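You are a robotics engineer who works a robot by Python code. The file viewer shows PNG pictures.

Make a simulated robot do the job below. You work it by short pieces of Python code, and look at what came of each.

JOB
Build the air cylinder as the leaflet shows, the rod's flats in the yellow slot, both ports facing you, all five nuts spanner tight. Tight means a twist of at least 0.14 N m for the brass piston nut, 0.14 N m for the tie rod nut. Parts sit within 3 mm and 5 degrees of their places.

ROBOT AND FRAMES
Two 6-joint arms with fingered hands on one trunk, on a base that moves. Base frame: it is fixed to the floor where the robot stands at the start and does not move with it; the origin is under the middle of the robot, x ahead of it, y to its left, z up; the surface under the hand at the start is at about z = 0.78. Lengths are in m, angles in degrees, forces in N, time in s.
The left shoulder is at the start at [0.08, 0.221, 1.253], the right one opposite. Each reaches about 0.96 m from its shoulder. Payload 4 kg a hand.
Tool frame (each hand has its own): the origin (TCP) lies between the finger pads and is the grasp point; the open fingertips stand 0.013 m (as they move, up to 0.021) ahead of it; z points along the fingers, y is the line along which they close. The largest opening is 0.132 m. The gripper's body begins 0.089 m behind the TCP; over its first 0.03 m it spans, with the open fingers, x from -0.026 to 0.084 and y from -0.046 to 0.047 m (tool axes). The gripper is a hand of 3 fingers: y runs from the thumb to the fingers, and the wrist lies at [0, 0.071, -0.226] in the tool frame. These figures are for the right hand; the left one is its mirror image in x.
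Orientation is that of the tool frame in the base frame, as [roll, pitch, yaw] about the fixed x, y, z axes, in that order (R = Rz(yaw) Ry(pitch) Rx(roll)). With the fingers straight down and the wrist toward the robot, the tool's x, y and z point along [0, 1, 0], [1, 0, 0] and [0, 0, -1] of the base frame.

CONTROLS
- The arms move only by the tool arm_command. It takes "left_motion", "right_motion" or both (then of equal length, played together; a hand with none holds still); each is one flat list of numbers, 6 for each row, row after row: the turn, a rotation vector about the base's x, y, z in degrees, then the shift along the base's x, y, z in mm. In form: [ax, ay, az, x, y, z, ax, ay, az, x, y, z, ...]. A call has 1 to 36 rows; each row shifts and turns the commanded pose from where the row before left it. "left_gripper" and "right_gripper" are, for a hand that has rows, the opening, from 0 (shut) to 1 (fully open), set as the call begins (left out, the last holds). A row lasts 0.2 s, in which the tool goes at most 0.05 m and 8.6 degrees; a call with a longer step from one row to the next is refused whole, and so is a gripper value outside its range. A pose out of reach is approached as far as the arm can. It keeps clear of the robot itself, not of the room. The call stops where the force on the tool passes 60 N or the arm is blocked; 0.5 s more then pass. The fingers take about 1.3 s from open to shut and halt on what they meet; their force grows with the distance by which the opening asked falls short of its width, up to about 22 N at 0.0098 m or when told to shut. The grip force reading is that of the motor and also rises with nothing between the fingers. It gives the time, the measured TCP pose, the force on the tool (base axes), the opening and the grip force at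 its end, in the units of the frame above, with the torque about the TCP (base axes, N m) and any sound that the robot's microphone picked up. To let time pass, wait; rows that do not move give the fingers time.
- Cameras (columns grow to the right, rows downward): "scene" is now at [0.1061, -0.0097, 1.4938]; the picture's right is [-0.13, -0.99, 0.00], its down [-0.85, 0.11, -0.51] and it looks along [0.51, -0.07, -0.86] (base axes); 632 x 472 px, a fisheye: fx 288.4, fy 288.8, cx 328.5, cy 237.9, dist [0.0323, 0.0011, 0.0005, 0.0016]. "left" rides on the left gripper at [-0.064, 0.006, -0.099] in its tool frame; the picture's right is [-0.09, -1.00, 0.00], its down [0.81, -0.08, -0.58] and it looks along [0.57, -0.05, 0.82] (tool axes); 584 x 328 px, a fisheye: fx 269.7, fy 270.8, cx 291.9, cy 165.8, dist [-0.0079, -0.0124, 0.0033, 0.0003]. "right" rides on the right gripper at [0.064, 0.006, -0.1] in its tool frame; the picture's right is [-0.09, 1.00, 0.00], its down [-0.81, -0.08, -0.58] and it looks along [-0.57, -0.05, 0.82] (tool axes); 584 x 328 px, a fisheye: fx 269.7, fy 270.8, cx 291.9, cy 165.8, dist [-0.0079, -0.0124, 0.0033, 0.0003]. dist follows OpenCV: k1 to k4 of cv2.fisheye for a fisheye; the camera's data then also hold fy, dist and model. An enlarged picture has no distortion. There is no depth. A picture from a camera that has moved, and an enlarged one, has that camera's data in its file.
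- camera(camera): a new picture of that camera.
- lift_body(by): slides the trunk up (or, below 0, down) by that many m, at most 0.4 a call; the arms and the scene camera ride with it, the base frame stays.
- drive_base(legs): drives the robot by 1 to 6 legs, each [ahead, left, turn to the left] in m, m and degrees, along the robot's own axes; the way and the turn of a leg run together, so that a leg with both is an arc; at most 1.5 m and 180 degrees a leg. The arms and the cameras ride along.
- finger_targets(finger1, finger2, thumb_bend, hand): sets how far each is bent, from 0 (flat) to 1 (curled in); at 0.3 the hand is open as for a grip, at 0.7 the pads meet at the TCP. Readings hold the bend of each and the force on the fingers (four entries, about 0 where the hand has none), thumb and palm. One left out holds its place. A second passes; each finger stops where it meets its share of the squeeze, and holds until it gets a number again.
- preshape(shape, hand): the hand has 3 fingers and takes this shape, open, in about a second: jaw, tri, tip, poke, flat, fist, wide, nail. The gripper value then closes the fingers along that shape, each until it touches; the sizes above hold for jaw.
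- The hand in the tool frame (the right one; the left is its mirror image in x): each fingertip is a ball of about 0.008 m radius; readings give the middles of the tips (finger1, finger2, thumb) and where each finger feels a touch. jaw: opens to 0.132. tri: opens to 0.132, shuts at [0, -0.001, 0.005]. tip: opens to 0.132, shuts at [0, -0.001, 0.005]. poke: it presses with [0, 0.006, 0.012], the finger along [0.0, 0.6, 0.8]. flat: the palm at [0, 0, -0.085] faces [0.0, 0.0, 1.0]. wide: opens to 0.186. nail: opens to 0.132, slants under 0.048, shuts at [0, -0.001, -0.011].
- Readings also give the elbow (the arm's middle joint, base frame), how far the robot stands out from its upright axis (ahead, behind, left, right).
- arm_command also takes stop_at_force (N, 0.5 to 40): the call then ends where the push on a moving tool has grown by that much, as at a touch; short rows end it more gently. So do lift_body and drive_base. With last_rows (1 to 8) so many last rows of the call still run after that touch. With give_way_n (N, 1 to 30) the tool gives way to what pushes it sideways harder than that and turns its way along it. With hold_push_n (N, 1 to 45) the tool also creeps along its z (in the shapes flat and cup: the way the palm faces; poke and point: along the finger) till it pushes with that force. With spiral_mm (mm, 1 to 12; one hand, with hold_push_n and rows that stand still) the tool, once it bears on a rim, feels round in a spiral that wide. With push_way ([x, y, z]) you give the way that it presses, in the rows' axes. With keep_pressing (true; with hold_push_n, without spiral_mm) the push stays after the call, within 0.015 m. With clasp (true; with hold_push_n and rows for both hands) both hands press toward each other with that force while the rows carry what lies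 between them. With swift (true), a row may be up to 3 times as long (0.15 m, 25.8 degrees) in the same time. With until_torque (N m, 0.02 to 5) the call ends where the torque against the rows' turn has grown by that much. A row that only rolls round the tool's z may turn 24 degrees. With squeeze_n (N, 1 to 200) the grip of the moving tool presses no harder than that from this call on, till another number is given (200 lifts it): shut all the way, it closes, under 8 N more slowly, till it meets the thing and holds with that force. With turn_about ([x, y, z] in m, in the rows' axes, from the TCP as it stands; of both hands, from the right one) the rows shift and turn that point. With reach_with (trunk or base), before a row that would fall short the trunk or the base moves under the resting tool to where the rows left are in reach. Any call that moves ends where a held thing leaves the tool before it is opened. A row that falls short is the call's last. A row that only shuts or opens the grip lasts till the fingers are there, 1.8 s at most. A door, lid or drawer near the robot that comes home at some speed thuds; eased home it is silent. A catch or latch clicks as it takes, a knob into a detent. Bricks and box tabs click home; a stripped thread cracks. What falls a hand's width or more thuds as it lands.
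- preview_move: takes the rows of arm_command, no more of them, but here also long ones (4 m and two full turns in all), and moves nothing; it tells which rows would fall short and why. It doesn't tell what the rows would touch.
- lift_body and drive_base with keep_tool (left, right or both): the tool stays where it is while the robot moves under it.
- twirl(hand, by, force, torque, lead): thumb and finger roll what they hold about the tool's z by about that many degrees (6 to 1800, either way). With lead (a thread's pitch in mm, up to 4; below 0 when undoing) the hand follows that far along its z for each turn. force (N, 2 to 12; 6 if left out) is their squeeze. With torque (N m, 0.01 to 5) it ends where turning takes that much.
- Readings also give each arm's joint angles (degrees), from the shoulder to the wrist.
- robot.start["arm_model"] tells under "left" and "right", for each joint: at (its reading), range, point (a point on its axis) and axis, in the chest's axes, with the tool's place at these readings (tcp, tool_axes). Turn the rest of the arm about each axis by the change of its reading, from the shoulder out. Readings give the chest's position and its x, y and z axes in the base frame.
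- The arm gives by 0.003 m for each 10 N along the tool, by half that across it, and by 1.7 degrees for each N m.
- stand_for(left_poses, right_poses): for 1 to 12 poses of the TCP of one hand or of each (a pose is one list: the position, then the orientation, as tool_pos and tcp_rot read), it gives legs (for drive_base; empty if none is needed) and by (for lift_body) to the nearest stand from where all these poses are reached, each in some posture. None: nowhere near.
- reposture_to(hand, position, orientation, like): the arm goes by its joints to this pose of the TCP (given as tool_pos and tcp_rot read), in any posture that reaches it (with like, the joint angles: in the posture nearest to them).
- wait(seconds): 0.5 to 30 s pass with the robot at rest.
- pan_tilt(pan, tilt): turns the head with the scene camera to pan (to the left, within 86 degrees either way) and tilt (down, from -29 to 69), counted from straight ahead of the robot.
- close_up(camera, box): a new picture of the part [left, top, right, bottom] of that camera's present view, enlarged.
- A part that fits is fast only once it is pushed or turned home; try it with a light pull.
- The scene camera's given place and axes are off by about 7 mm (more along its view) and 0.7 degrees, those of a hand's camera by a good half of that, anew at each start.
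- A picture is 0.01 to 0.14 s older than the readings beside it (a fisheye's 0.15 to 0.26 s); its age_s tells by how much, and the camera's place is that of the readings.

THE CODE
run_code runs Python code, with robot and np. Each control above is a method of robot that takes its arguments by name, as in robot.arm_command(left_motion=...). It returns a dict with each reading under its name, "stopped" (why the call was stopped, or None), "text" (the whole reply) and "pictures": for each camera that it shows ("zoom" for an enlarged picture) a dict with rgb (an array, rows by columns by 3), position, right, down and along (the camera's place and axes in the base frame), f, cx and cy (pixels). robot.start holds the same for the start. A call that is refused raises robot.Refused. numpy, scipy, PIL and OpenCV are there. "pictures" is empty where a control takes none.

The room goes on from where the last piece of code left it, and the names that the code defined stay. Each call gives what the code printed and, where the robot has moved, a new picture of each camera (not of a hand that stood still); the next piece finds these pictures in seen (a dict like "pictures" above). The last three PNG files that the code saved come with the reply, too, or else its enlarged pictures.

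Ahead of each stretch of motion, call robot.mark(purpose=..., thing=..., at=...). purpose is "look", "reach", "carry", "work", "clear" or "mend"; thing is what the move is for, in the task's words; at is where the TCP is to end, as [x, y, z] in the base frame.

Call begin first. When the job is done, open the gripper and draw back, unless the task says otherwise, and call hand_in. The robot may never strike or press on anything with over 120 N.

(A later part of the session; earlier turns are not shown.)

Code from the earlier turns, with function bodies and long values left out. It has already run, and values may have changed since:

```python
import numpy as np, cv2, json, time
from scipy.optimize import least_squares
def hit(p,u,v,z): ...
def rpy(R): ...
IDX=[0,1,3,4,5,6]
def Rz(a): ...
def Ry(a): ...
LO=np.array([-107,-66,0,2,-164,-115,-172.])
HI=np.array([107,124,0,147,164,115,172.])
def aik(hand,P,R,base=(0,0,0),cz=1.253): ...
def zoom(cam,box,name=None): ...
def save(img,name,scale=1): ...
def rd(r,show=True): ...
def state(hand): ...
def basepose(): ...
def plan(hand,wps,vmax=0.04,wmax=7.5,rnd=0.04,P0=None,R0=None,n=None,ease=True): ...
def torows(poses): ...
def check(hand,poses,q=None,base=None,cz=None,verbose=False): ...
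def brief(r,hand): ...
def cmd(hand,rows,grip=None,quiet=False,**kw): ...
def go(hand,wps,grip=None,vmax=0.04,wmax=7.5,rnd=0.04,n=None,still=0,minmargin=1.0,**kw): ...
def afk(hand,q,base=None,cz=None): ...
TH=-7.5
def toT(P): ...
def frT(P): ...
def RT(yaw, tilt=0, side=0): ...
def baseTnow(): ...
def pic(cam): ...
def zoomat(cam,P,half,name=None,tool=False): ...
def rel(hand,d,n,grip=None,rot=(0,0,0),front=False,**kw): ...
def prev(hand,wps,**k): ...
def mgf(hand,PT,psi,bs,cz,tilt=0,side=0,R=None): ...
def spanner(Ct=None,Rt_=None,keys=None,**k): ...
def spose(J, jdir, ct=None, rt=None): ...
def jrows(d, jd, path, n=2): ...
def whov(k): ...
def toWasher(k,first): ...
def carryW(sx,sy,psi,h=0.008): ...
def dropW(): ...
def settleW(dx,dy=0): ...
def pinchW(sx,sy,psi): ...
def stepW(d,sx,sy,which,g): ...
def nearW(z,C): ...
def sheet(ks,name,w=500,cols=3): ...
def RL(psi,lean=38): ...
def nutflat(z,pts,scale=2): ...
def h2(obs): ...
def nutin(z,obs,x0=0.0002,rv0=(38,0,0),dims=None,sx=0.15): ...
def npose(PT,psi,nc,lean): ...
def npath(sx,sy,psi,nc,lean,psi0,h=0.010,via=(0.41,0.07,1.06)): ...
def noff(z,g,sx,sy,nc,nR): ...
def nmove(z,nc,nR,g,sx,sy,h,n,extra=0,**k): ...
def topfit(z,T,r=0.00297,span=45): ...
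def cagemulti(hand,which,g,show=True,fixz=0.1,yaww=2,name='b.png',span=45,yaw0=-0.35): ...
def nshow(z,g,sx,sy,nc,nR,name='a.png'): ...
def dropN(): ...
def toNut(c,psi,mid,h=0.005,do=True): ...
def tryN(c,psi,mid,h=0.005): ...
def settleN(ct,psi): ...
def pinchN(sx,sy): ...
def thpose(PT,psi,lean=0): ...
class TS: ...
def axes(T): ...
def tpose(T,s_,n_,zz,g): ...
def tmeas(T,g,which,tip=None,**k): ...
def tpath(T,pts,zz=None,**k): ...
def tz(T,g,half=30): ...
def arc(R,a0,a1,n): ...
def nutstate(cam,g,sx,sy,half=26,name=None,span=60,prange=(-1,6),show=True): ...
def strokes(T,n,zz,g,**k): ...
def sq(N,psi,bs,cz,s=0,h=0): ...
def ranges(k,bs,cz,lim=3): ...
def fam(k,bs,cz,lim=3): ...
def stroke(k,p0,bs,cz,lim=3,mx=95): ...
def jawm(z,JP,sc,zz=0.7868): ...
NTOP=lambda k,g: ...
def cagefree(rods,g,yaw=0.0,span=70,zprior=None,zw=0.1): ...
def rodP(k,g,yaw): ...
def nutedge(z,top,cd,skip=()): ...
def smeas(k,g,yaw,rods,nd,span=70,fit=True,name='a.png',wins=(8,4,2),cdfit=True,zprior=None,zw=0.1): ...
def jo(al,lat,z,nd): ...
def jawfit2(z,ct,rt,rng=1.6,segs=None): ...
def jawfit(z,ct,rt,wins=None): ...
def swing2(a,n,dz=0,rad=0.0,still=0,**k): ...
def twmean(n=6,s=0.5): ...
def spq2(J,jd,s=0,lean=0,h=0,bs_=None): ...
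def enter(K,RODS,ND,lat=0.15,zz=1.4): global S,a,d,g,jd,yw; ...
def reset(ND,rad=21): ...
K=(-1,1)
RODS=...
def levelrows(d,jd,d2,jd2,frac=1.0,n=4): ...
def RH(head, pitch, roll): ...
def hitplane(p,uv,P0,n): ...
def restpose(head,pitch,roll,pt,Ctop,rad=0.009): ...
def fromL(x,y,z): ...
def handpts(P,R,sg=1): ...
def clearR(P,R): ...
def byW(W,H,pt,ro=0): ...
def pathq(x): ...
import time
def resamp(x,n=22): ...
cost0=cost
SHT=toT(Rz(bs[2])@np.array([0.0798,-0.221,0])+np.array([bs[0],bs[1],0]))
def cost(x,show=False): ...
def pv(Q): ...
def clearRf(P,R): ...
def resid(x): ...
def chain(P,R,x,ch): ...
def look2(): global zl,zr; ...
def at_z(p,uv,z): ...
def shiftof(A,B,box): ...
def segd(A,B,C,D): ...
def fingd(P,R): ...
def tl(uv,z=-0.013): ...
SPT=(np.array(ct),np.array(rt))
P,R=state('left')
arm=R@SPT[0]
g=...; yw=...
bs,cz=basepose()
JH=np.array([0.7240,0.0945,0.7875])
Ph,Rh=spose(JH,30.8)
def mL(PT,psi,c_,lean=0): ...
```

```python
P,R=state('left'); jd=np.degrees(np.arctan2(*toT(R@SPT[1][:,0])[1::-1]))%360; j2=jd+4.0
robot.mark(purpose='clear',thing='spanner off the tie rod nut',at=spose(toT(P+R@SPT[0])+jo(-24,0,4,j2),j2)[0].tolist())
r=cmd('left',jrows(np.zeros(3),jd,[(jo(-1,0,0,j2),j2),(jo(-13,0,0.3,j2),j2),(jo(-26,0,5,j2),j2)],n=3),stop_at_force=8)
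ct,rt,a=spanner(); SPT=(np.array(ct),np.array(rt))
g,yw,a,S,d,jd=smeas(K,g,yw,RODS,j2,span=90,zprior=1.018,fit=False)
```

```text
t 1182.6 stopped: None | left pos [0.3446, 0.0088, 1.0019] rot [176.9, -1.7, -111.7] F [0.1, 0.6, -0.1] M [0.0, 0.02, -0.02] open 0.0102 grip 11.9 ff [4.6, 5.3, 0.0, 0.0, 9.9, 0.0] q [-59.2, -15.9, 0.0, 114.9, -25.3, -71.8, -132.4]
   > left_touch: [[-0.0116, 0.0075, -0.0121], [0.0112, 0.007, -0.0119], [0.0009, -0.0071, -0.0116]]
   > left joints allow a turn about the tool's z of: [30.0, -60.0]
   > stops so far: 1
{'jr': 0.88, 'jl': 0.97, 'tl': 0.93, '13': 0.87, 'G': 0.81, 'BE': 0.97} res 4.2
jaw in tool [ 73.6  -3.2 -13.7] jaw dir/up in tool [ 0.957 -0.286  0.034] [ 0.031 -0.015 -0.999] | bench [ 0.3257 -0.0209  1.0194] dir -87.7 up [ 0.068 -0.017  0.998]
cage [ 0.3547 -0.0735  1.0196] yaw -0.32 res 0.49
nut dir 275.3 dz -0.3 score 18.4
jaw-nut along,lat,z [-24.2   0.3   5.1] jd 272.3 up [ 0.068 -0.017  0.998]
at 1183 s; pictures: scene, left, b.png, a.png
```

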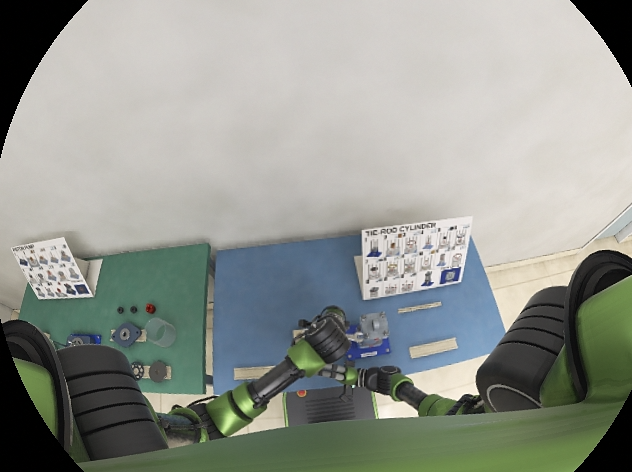

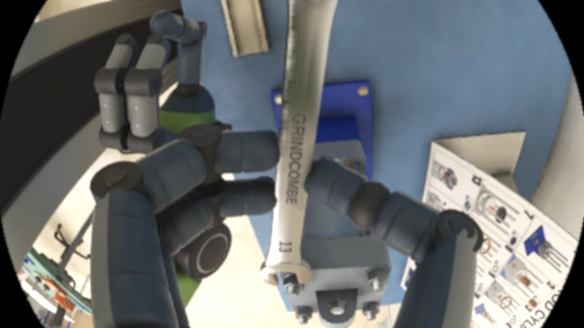

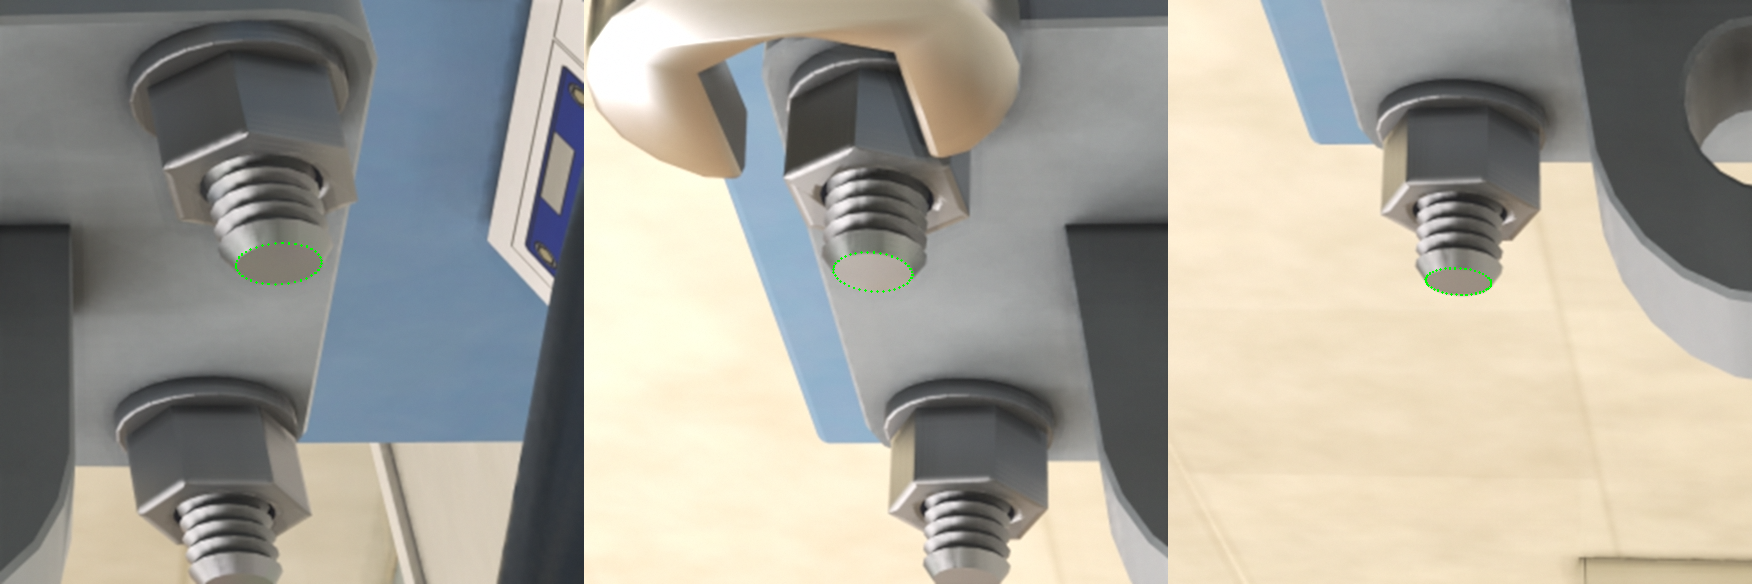

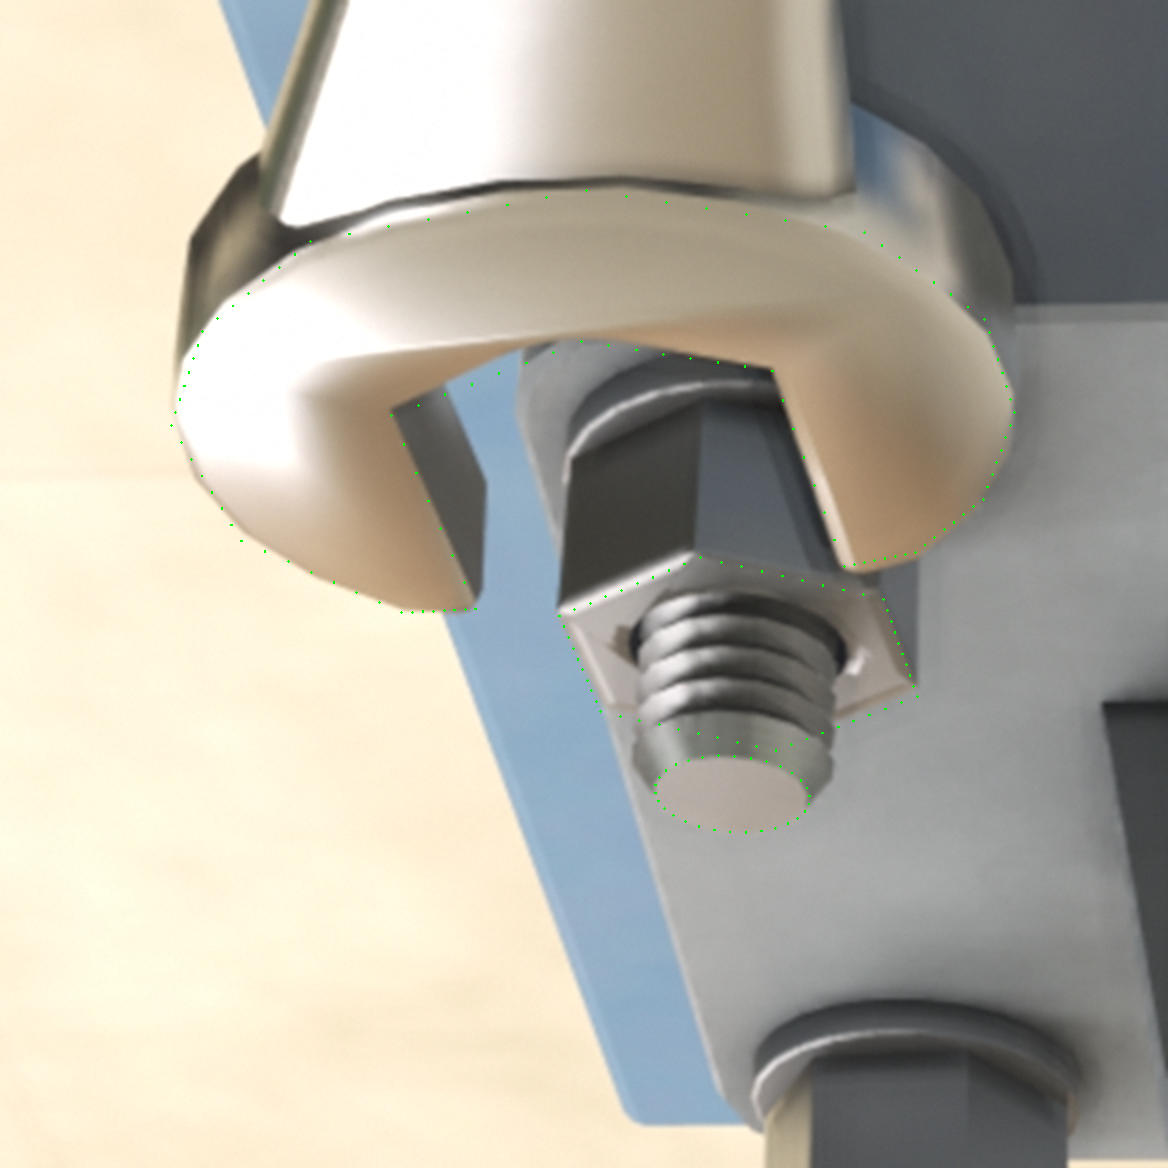

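```python
bs,cz=basepose()
PL,RLc=state('left'); LP,LR=handpts(PL,RLc,-1); SPN=np.array([toT(PL+RLc@np.array([x,0,-0.011])) for x in np.arange(-0.086,0.085,0.005)])
Pr,Rr=state('right'); q0=[x for x in aik('right',Pr,Rr,bs,cz) if x[0][5]<0][0][0]
Pend,Rend=frT(np.array([0.33,-0.40,1.11])),RT(165)
qpre=[x for x in aik('right',Pend,Rend,bs,cz) if x[0][5]<0][0][0]; print(q0.round(),qpre.round())
def resid(x):
    Q,c,rot,ln=resamp(x,16); n=len(Q)-1; o=[c*0.25]+list(0.04*np.diff(Q[:,IDX],axis=0).ravel())
    for i,q in enumerate(Q[1:-1],1):
        Pq,Rq,E,W=afk('right',q,bs,cz); W=toT(W)
        cl=clearRf(Pq,Rq); need=np.array([min(50,30+i*5),min(50,30+i*5),42,60,28]); m=np.minimum(q-LO,HI-q)[IDX].min()
        lim=np.interp(q[0],[-20,5,55,70],[-26,-22,-21,-17])
        o+=list(0.12*np.maximum(need-cl,0))+[0.5*max(8-m,0),0.2*max(48-q[3],0),0.2*max(q[5]+25,0),0.8*max(lim-q[1],0),120*max(0.048-(W[0]-SHT[0]),0)]
    return np.array(o)
x=np.zeros((4,6)); x[:,0]=[25,45,45,25]; x[:,1]=[0,-3,0,3]; x[:,2]=[-12,-22,-22,-10]; x[:,3]=[-25,-45,-45,-20]; x[:,4]=[-15,-25,-25,-10]; x=x.ravel()
t0=time.time(); so=least_squares(resid,x,x_scale=10,max_nfev=50); print(time.time()-t0,so.cost)
XP3=so.x; cost0(XP3,True)
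```

```text
[ -31.  -22.    0.   57.  124.  -50. -151.] [  44.  -11.    0.  128.  -34.  -94. -129.]
32.08621144294739 10.505876485816772
0 [0.261 0.125 0.948] [ 0.192 -0.099  0.921] [ 49  82  55 254  39] [ -31  -22   57  124  -50 -151] 21
1 [0.245 0.124 0.951] [ 0.205 -0.108  0.927] [ 54  89  52 249  43] [ -20  -22   58  105  -59 -146] 26
2 [0.23  0.113 0.943] [ 0.217 -0.123  0.932] [ 62  95  48 243  43] [  -5  -22   60   85  -68 -142] 30
3 [0.221 0.093 0.932] [ 0.227 -0.143  0.938] [ 70  96  46 236  35] [   9  -22   62   67  -78 -140] 32
4 [0.218 0.067 0.923] [ 0.235 -0.167  0.947] [ 78  93  42 228  28] [  22  -22   64   52  -86 -139] 29
5 [0.219 0.037 0.919] [ 0.243 -0.194  0.961] [ 86  85  40 220  27] [  32  -22   68   39  -92 -139] 23
6 [0.222 0.005 0.92 ] [ 0.25  -0.222  0.98 ] [ 96  79  41 213  30] [  40  -21   73   30  -96 -140] 18
7 [ 0.226 -0.027  0.923] [ 0.257 -0.247  1.003] [109  79  43 206  38] [  45  -21   78   23  -99 -141] 15
8 [ 0.231 -0.057  0.929] [ 0.263 -0.269  1.029] [125  84  48 200  48] [  49  -21   83   18 -101 -142] 13
9 [ 0.237 -0.085  0.937] [ 0.269 -0.287  1.057] [141  91  43 194  61] [  51  -21   89   14 -103 -142] 12
10 [ 0.243 -0.113  0.947] [ 0.275 -0.301  1.086] [158 101  41 192  76] [  52  -21   94   10 -103 -141] 11
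11 [ 0.249 -0.139  0.957] [ 0.281 -0.312  1.115] [176 114  42 192  93] [  53  -21   99    7 -104 -141] 11
12 [ 0.256 -0.164  0.969] [ 0.287 -0.32   1.144] [194 130  51 191 112] [  53  -20  104    4 -104 -140] 10
13 [ 0.264 -0.189  0.981] [ 0.293 -0.326  1.171] [213 148  65 190 131] [  52  -20  108    0 -104 -139] 10
14 [ 0.271 -0.213  0.993] [ 0.299 -0.33   1.197] [232 167  82 187 152] [  52  -20  112   -3 -104 -137] 11
15 [ 0.279 -0.236  1.006] [ 0.305 -0.332  1.221] [245 187 100 188 173] [  51  -19  115   -6 -103 -136] 11
16 [ 0.287 -0.26   1.019] [ 0.31  -0.333  1.243] [258 208 121 189 194] [  50  -18  119  -10 -103 -135] 12
17 [ 0.294 -0.284  1.033] [ 0.316 -0.333  1.263] [271 229 142 183 214] [  49  -17  121  -14 -102 -134] 13
18 [ 0.302 -0.307  1.047] [ 0.322 -0.333  1.281] [285 250 163 177 231] [  48  -16  123  -18 -101 -132] 14
19 [ 0.309 -0.331  1.061] [ 0.328 -0.333  1.297] [300 272 185 173 248] [  47  -15  125  -22  -99 -131] 15
20 [ 0.316 -0.354  1.076] [ 0.334 -0.332  1.311] [316 294 208 169 265] [  46  -13  126  -26  -98 -130] 17
21 [ 0.323 -0.377  1.093] [ 0.341 -0.332  1.324] [333 315 230 168 283] [  45  -12  127  -30  -96 -130] 18
22 [ 0.33 -0.4   1.11] [ 0.348 -0.332  1.336] [340 337 251 168 301] [  44  -11  128  -34  -94 -129] 18
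rot 131.76378609575204 len 0.6188571296288593
at 1183 s; pictures: none, as the robot has not moved
```

```python
wt=np.ones(20); wt[0]=0.45; wt[1]=0.85; wt[-1]=0.45; wt[-2]=0.85
Q=resamp(XP3,np.r_[0,np.cumsum(wt)/wt.sum()])[0]
psR=[afk('right',q,bs,cz)[:2] for q in Q]; psR[0]=state('right'); rowsR=torows(psR); A=np.array(rowsR).reshape(-1,6)
print(np.linalg.norm(A[:,:3],axis=1).round(1),np.linalg.norm(A[:,3:],axis=1).round(0))
psi0=np.degrees(np.arctan2(*toT(RLc[:,0])[1::-1]))%360
RLp=lambda psi: Rz(psi-psi0)@RLc
wl=[(frT(np.array([0.365,0.08,1.015])),RLp(263)),(frT(np.array([0.46,0.082,1.03])),RLp(305)),(frT(np.array([0.575,0.075,1.035])),RLp(350))]
psL=plan('left',wl,n=20); rowsL=torows(psL); A=np.array(rowsL).reshape(-1,6)
print(np.linalg.norm(A[:,:3],axis=1).round(1),check('left',psL))
for Pq,Rq in psL[:8]: print(toT(Pq+Rq@SPT[0]).round(3),end=' ')
t=robot.preview_move(left_motion=rowsL,right_motion=rowsR)['text']; print(t)
```

```text
[4.1 7.6 8.1 7.4 6.4 6.  6.1 6.4 6.7 6.9 7.1 7.1 7.2 7.2 7.2 7.1 7.  7.  5.8 3.1] [ 9. 18. 27. 32. 36. 38. 37. 36. 35. 34. 34. 33. 33. 33. 33. 34. 34. 34. 29. 16.]
[2.5 5.  5.  5.  5.  5.  5.  5.  5.  5.  5.  5.  5.  5.  5.  5.  5.  5.  5.  2.5] (np.float64(4.3), np.float64(4.0), array([ -35.,   20.,    0.,   78.,  -36., -111.,  -74.]))
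[ 0.326 -0.018  1.018] [ 0.338 -0.01   1.022] [0.359 0.001 1.028] [0.378 0.006 1.032] [0.396 0.008 1.034] [0.413 0.009 1.036] [0.431 0.011 1.038] [0.448 0.013 1.04 ] every row is in reach
left fingertips at the last pose, as now bent (base frame): [[0.563, -0.009, 1.048], [0.586, -0.016, 1.049], [0.583, 0.012, 1.047]]
right fingertips at the last pose, as now bent (base frame): [[0.27, -0.422, 1.12], [0.292, -0.432, 1.121], [0.269, -0.456, 1.122]]
at 1183 s; pictures: scene
```

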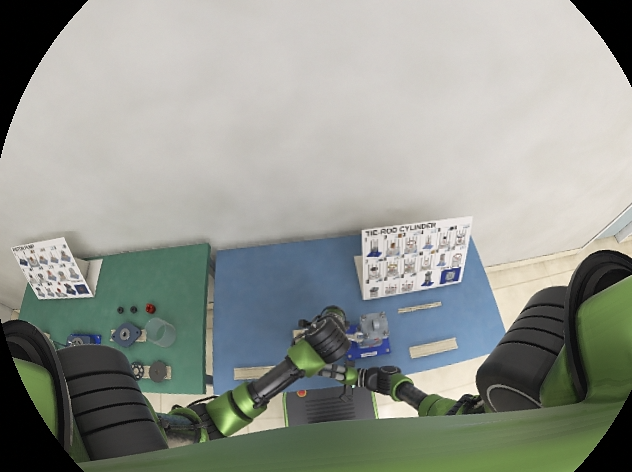

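```python
robot.mark(purpose='carry',thing='spanner back to its place',at=spose(JH+[0,0,0.007],30.8)[0].tolist())
r=rd(robot.arm_command(left_motion=rowsL,right_motion=rowsR),False); brief(r,'left'); brief(r,'right')
ct,rt,a=spanner()
zs=zoomat('scene',frT(np.array([0.3535,-0.0745,0.93])),45); save(zs['rgb'],'a.png')
```

```text
t 1187.9 stopped: None | left pos [0.5795, -0.0001, 1.0359] rot [176.8, -1.2, -17.1] F [0.2, 0.5, -1.2] M [-0.01, -0.01, 0.01] open 0.01 grip 12.1 ff [4.9, 5.3, 0.0, 0.0, 10.3, 0.1] q [-35.4, 20.0, 0.0, 79.5, -36.1, -111.6, -74.1]
   > left_touch: [[-0.0124, 0.0065, -0.0118], [0.0108, 0.0073, -0.0109], [0.0003, -0.0059, -0.0122]]
   > left joints allow a turn about the tool's z of: [100.0, 0.0]
   > right joints allow a turn about the tool's z of: [30.0, -40.0]
   > stops so far: 1
t 1187.9 stopped: None | right pos [0.2747, -0.4405, 1.1118] rot [179.9, -0.2, 157.5] F [0.2, -0.5, -0.4] M [0.04, 0.0, 0.02] open 0.0137 grip 0.1 ff [0.0, 0.0, 0.0, 0.0, 0.0, 0.0] q [45.1, -10.8, 0.0, 128.8, -33.9, -94.4, -129.9]
   > left_touch: [[-0.0124, 0.0065, -0.0118], [0.0108, 0.0073, -0.0109], [0.0003, -0.0059, -0.0122]]
   > left joints allow a turn about the tool's z of: [100.0, 0.0]
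   > right joints allow a turn about the tool's z of: [30.0, -40.0]
   > stops so far: 1
{'jr': 0.87, 'jl': 0.99, 'tr': 0.96, 'tl': 0.98, '13': 0.99, 'G': 0.78, 'BE': 0.99} res 2.8
jaw in tool [ 73.6  -2.5 -12.6] jaw dir/up in tool [ 0.957 -0.289  0.024] [ 0.048  0.075 -0.996] | bench [0.6492 0.0651 1.0512] dir 6.9 up [ 0.02  -0.024  1.   ]
at 1188 s; pictures: scene, right, left, a.png
```

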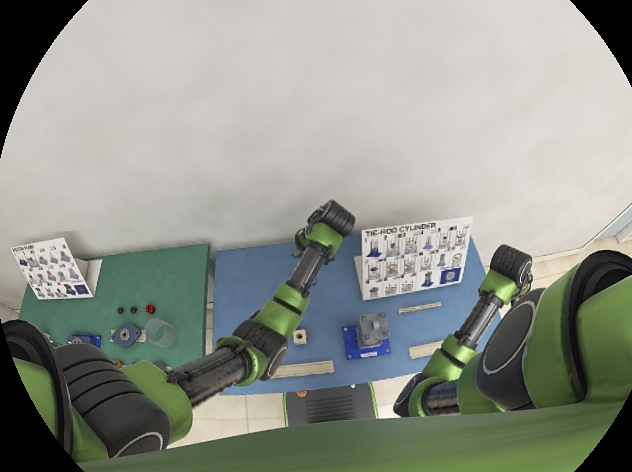

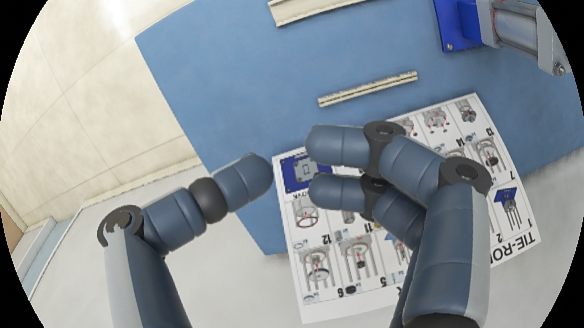

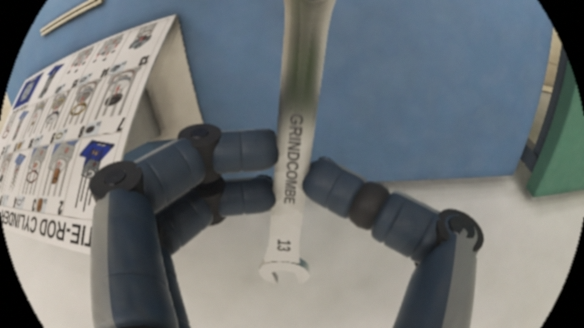

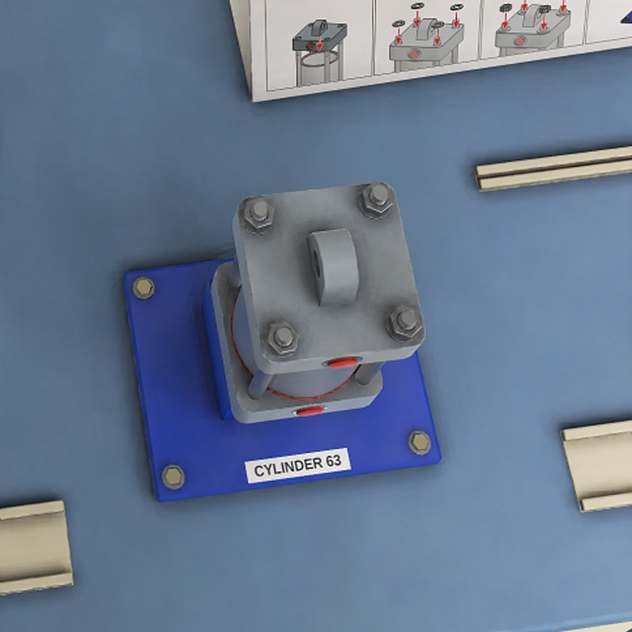

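```python
r=rd(robot.lift_body(by=-0.192),False); brief(r,'left'); brief(r,'right'); print(r['chest position'])
ct,rt,a=spanner(ct,rt); SPT=(np.array(ct),np.array(rt))
bs,cz=basepose()
JH=np.array([0.7235,0.0945,0.80]); Ph,Rh=spose(JH,30.8); print(toT(Ph),rpy(Rh))
print(prev('left',[(Ph+frT(np.array([-0.02,0,0.022])),Rz(-4)@Rh),(Ph+[0,0,0.003],Rh)]))
```

```text
t 1190.5 stopped: None | left pos [0.5786, -0.0004, 0.8434] rot [176.7, -1.2, -17.1] F [0.2, -0.9, -0.8] M [-0.01, 0.01, 0.01] open 0.01 grip 12.1 ff [4.6, 5.4, 0.0, 0.0, 10.0, 0.0] q [-35.4, 20.0, 0.0, 79.7, -36.2, -111.8, -74.2]
   > left_touch: [[-0.0121, 0.007, -0.0124], [0.011, 0.0072, -0.0111], [0.0003, -0.0061, -0.012]]
   > stops so far: 1
t 1190.5 stopped: None | right pos [0.2758, -0.4409, 0.9195] rot [180.0, -0.1, 157.6] F [-0.5, 0.1, -0.8] M [0.01, 0.02, -0.01] open 0.0137 grip 0.1 ff [0.0, 0.0, 0.0, 0.0, 0.0, 0.1] q [45.1, -10.8, 0.0, 128.9, -34.0, -94.5, -130.0]
   > left_touch: [[-0.0121, 0.007, -0.0124], [0.011, 0.0072, -0.0111], [0.0003, -0.0061, -0.012]]
   > stops so far: 1
[0.0772, 0.0816, 1.3921]
{'jr': 0.98, 'jl': 0.99, 'tr': 0.93, 'tl': 0.98, '13': 1.0, 'G': 0.79, 'BE': 0.99} res 11.2
jaw in tool [ 73.6  -3.4 -13.8] jaw dir/up in tool [ 0.955 -0.296  0.012] [ 0.031  0.059 -0.998] | bench [0.6479 0.0651 0.8603] dir 7.4 up [ 0.008 -0.004  1.   ]
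[0.6534 0.0731 0.7842] [176.6142  -1.7718   6.1529]
((np.float64(3.3), np.float64(12.8), array([ -30.,   41.,    0.,   36.,  -27., -101.,  -46.])), 5, 'every row is in reach')
at 1191 s; pictures: scene, right, left, 2466_zoom.png, 2467_zoom.png
```

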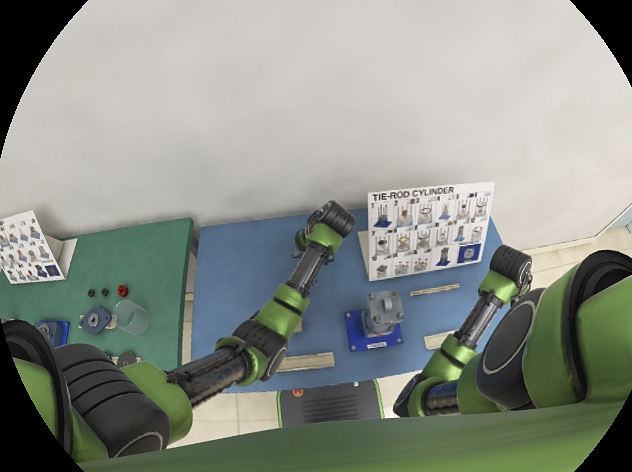

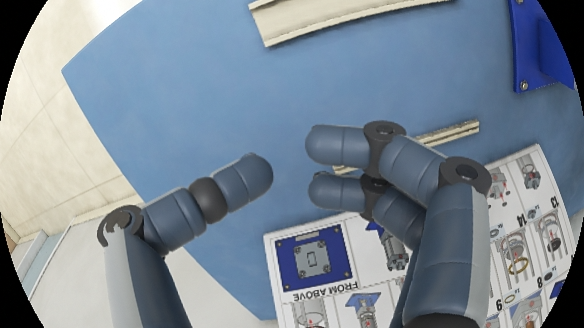

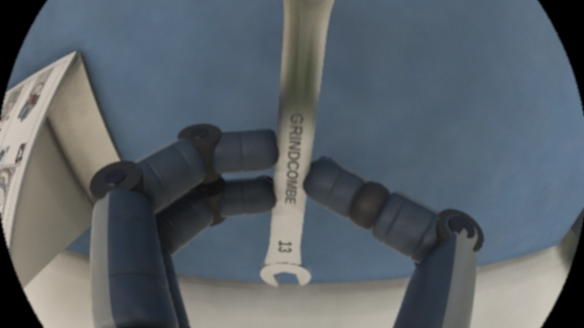

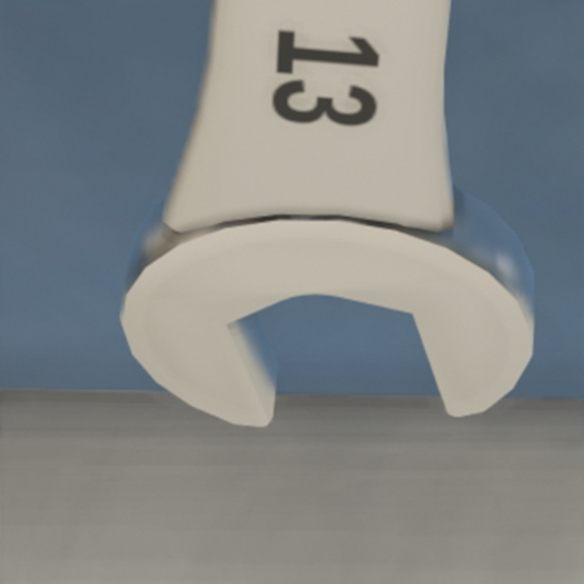

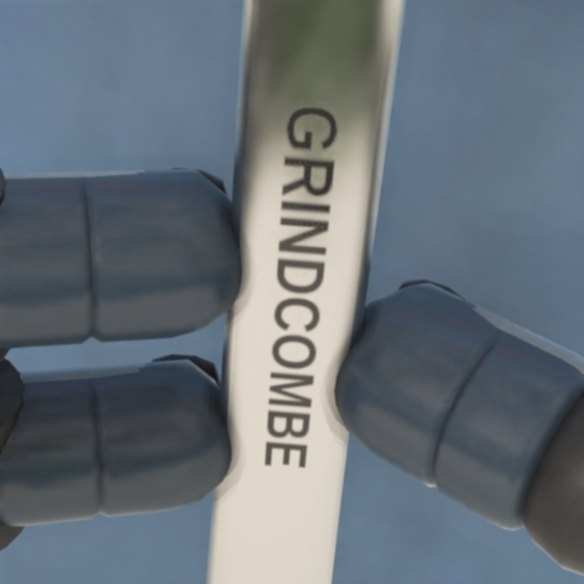

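```python
p=pic('left'); print('rear edge',toT(hit(p,250,282,0.7804)),toT(hit(p,340,283,0.7804)))
robot.mark(purpose='carry',thing='spanner back to its place',at=(Ph-[0,0,0.006]).tolist())
r=go('left',[(Ph+frT(np.array([-0.02,0,0.024])),Rz(-4)@Rh),(Ph+[0,0,0.004],Rh)],n=7)
r=rel('left',[0,0,-0.014],8,stop_at_force=2.5)
ct,rt,a=spanner()
```

```text
rear edge [0.7989 0.0001 0.7804] [0.7992 0.1098 0.7804]
t 1192.5 stopped: None | left pos [0.6591, -0.0144, 0.7871] rot [176.5, -1.9, 6.0] F [0.7, -0.3, -0.5] M [0.0, -0.01, 0.0] open 0.01 grip 12.0 ff [4.4, 5.2, 0.0, 0.1, 9.7, 0.1] q [-30.0, 39.8, 0.0, 37.7, -27.3, -101.7, -45.7]
   > left_touch: [[-0.0119, 0.0073, -0.0121], [0.0107, 0.0078, -0.0113], [0.0, -0.0057, -0.0117]]
   > left joints allow a turn about the tool's z of: [120.0, -30.0]
   > stops so far: 1
t 1194.6 stopped: stopped in row 8 (left hand): the force on the tool changed by as much as was asked; the commanded pose now lies on the row's line, as far along as the tool got | left pos [0.6591, -0.014, 0.7784] rot [176.5, -1.9, 6.1] F [0.9, 0.0, -0.2] M [-0.02, -0.02, 0.0] open 0.0101 grip 12.2 ff [4.8, 5.6, 0.0, 0.0, 11.1, 0.0] q [-30.0, 41.1, 0.0, 33.7, -27.1, -99.3, -44.5]
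   > left_touch: [[-0.0124, 0.0069, -0.0118], [0.0113, 0.007, -0.0112], [0.0001, -0.0065, -0.0116]]
   > left joints allow a turn about the tool's z of: [120.0, -20.0]
   > stops so far: 1
   > stopped in row 8 (left hand): the force on the tool changed by as much as was asked; the commanded pose now lies on the row's line, as far along as the tool got
{'jr': 1.0, 'jl': 1.0, 'tr': 1.0, 'tl': 0.99, '13': 0.99, 'G': 0.79, 'BE': 0.99} res 2.2
jaw in tool [ 73.4  -3.3 -14.1] jaw dir/up in tool [ 0.955 -0.296  0.012] [ 0.032  0.061 -0.998] | bench [0.7254 0.0933 0.7968] dir 30.8 up [0.    0.001 1.   ]
at 1195 s; pictures: scene, left, 2473_zoom.png, 2474_zoom.png
```

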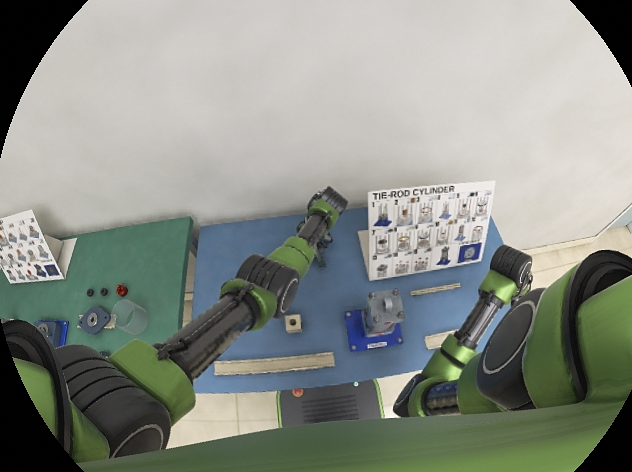

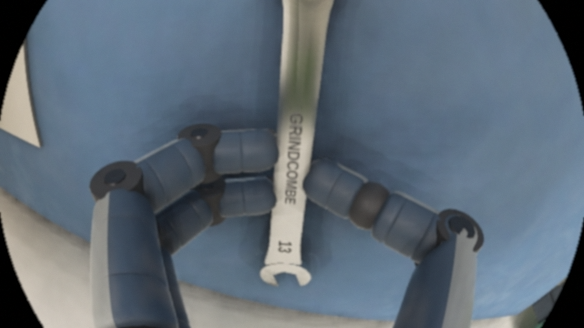

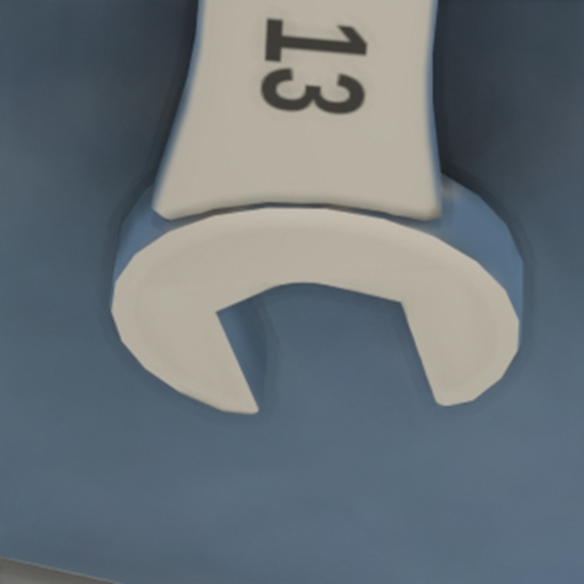

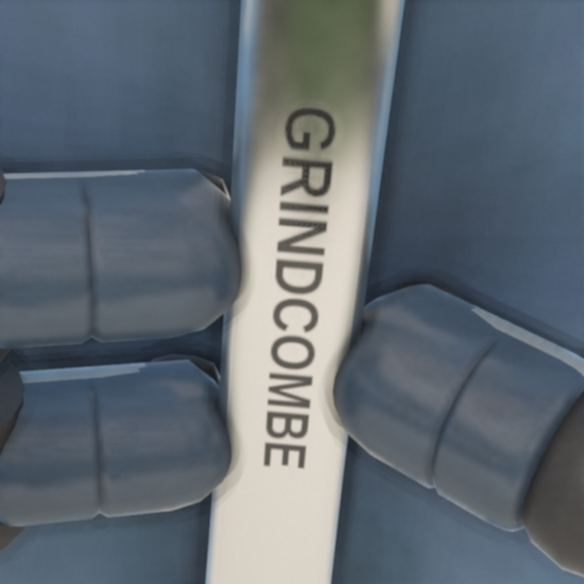

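```python
robot.mark(purpose='clear',thing='let go of the spanner',at=state('left')[0].tolist())
r=cmd('left',[0.0]*6,grip=0.2)
print([l for l in r['text'].split('\n') if 'sound' in l or 'heard' in l])
ct,rt,a=spanner(SPT[0]+[0,0,0.008],SPT[1],srch=(5,1.5,0.8))
P,R=state('left'); bs,cz=basepose()
wl=[(P+frT(np.array([-0.004,0,0.03])),Rz(-3)@R),(frT(np.array([0.60,0.10,0.86])),Rz(-35)@R),(frT(np.array([0.52,0.16,0.93])),Rz(-70)@R)]
print(prev('left',wl))
```

```text
t 1195.9 stopped: None | left pos [0.6594, -0.0149, 0.779] rot [176.5, -1.9, 6.1] F [0.5, 0.0, 3.7] M [0.06, 0.02, 0.01] open 0.0298 grip 0.1 ff [0.0, 0.0, 0.0, 0.0, 2.9, 0.1] q [-30.0, 41.1, 0.0, 33.7, -27.2, -99.4, -44.5]
   > left_mean force: [-0.01, -0.73, 1.57]
   > left_touch: [-, -, [-0.0049, -0.0245, -0.0016]]
   > right_mean force: [-0.23, -0.07, -0.02]
   > left joints allow a turn about the tool's z of: [120.0, -20.0]
   > stops so far: 1
[]
{'jr': 0.99, 'jl': 1.0, 'tr': 1.0, 'tl': 1.0, '13': 1.0, 'G': 0.81, 'BE': 0.99} res 1.5
jaw in tool [72.8 -2.9 -4.9] jaw dir/up in tool [ 0.957 -0.287  0.026] [ 0.047  0.064 -0.997] | bench [0.7252 0.0923 0.7881] dir 30.0 up [ 0.014 -0.002  1.   ]
((np.float64(8.0), np.float64(13.8), array([ -29.,    3.,    0.,  117.,  -31.,  -98., -128.])), 11, 'every row is in reach')
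at 1196 s; pictures: scene, left, 2478_zoom.png, 2479_zoom.png
```

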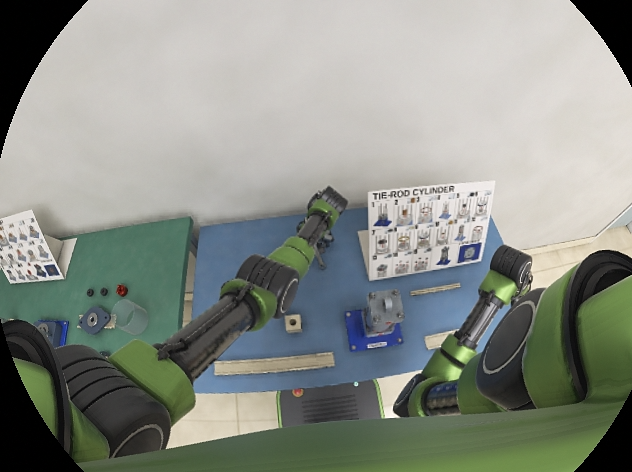

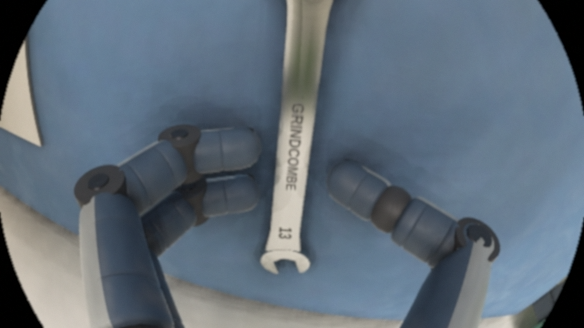

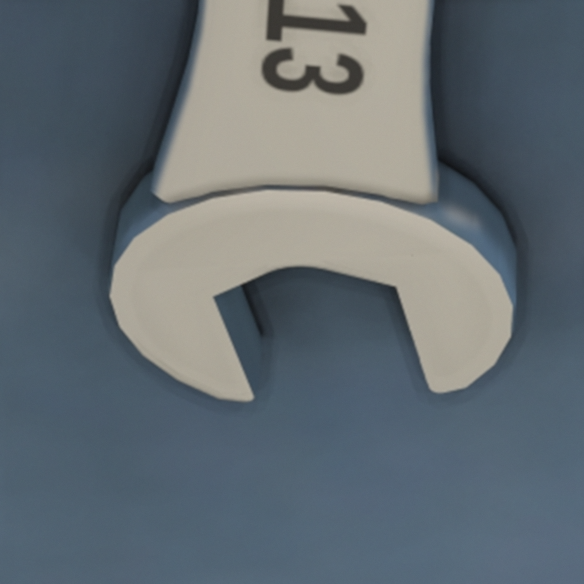

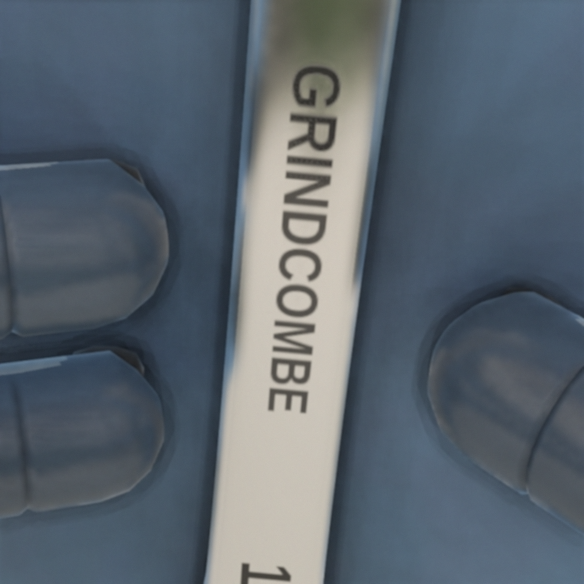

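```python
P,R=state('left')
wl=[(P+frT(np.array([-0.003,0,0.032])),Rz(-2)@R),(frT(np.array([0.60,0.11,0.87])),Rz(-35)@R),(frT(np.array([0.51,0.21,0.95])),Rz(-68)@R)]
robot.mark(purpose='clear',thing='hand clear of the spanner and cylinder',at=wl[-1][0].tolist())
ps=plan('left',wl,rnd=0.015,n=13); print(check('left',ps)); rows=torows(ps)
r=cmd('left',rows[:12]); r=cmd('left',rows[12:],grip=0.8,squeeze_n=200)
zs=zoomat('scene',frT(np.array([0.3535,-0.0745,0.91])),52); save(zs['rgb'],'a.png')
zs=zoom('scene',[190,170,510,410]); save(zs['rgb'],'b.png')
```

```text
(np.float64(7.1), np.float64(12.7), array([ -22.,    0.,    0.,  124.,  -30., -100., -133.]))
t 1196.8 stopped: None | left pos [0.6495, -0.0084, 0.8171] rot [176.5, -2.1, 0.3] F [-0.3, -0.2, 0.0] M [0.02, 0.01, 0.0] open 0.0269 grip 0.0 ff [0.1, 0.0, 0.0, 0.0, 0.1, 0.0] q [-30.5, 33.4, 0.0, 54.0, -30.7, -107.7, -55.4]
   > left joints allow a turn about the tool's z of: [110.0, -30.0]
   > stops so far: 1
t 1199.6 stopped: None | left pos [0.5309, 0.1436, 0.9495] rot [176.5, -2.3, -62.1] F [-0.4, -0.1, -0.2] M [0.02, 0.01, 0.0] open 0.1044 grip 0.0 ff [0.1, 0.1, 0.1, 0.1, 0.0, 0.0] q [-22.0, -0.8, 0.0, 125.1, -29.3, -99.4, -133.3]
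   > left joints allow a turn about the tool's z of: [40.0, -20.0]
   > stops so far: 1
at 1200 s; pictures: scene, left, a.png, b.png
```

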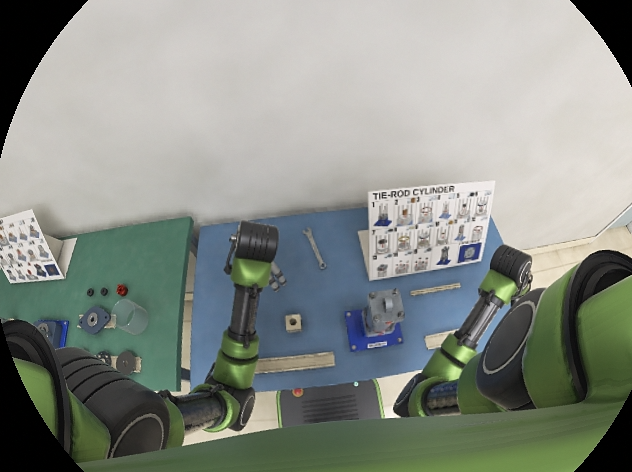

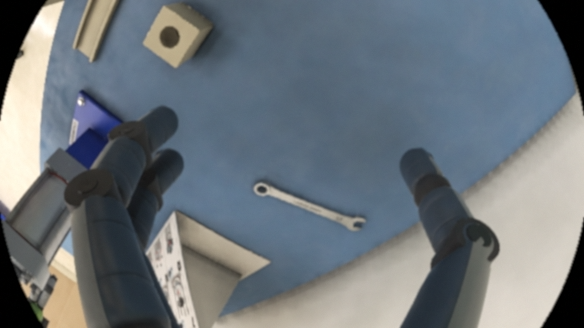

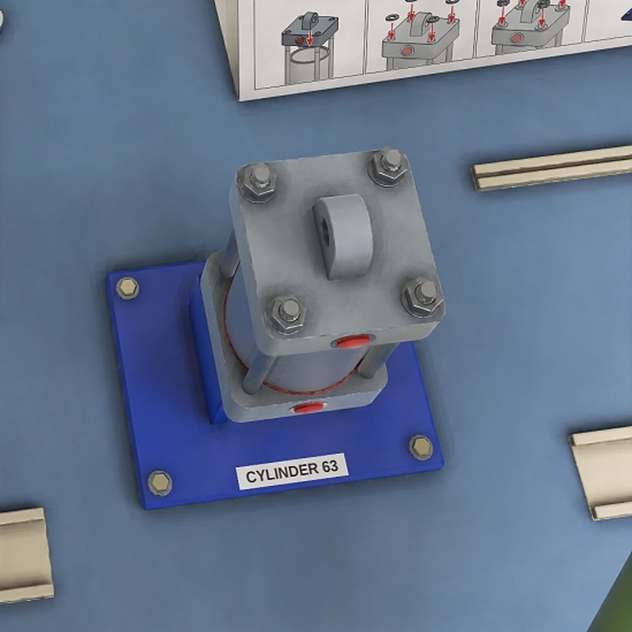

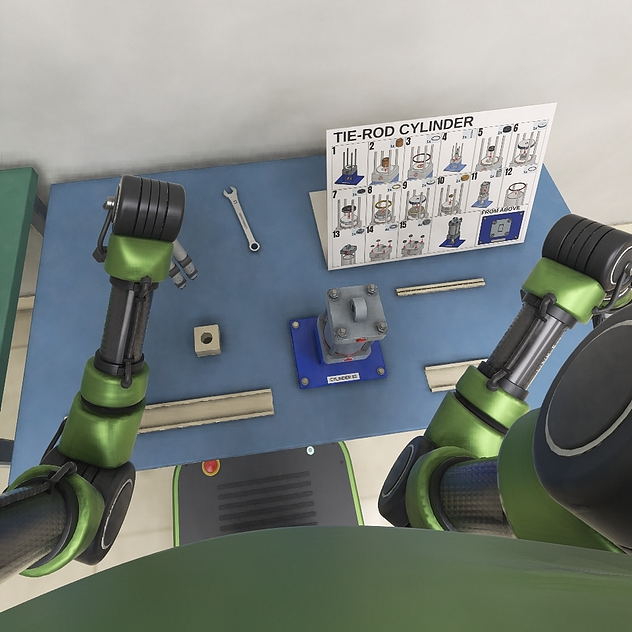

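```python
z1=zoom('scene',[428,232,488,275]); save(z1['rgb'],'a.png')
z2=zoom('left',[0,130,130,310]); save(z2['rgb'],'b.png')
z3=zoomat('scene',frT(np.array([0.33,-0.0745,0.93])),28); save(z3['rgb'],'c.png')
```

```text
at 1200 s; pictures: a.png, b.png, c.png
```

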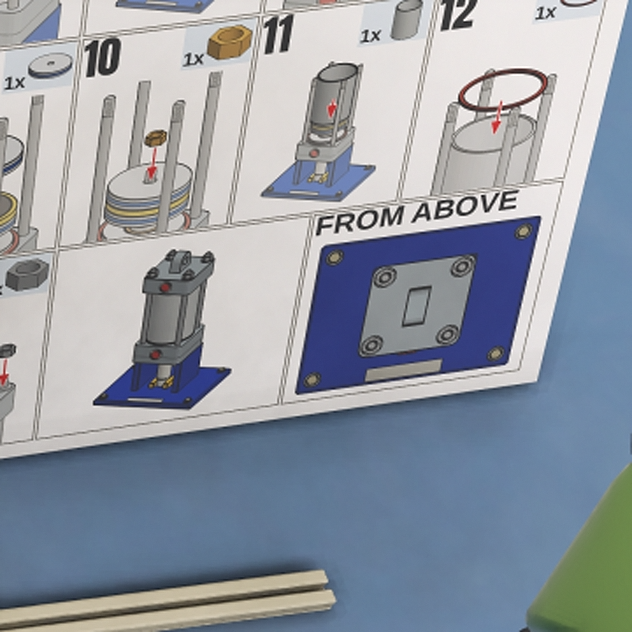

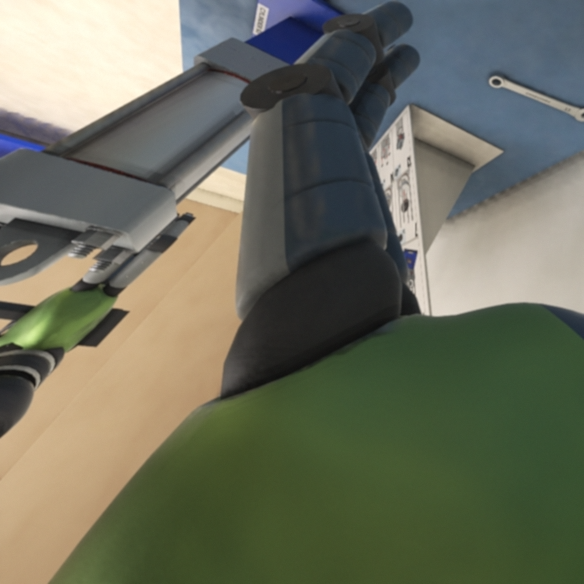

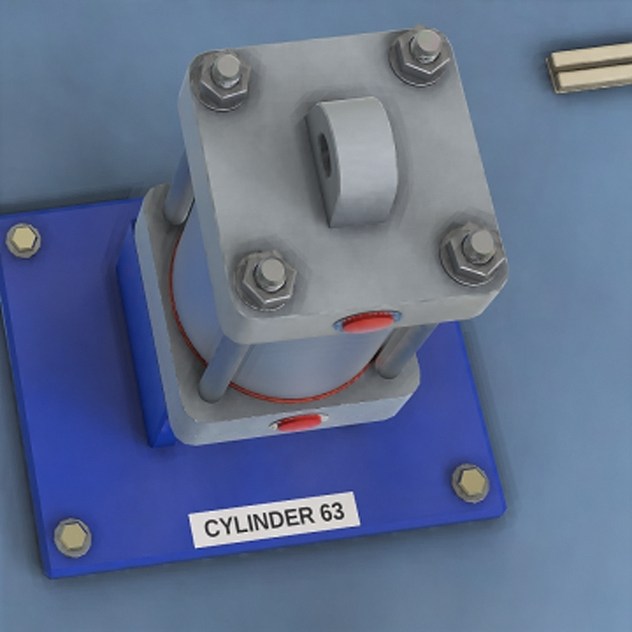

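Request:
hand_in()

```text
Handed in.
```

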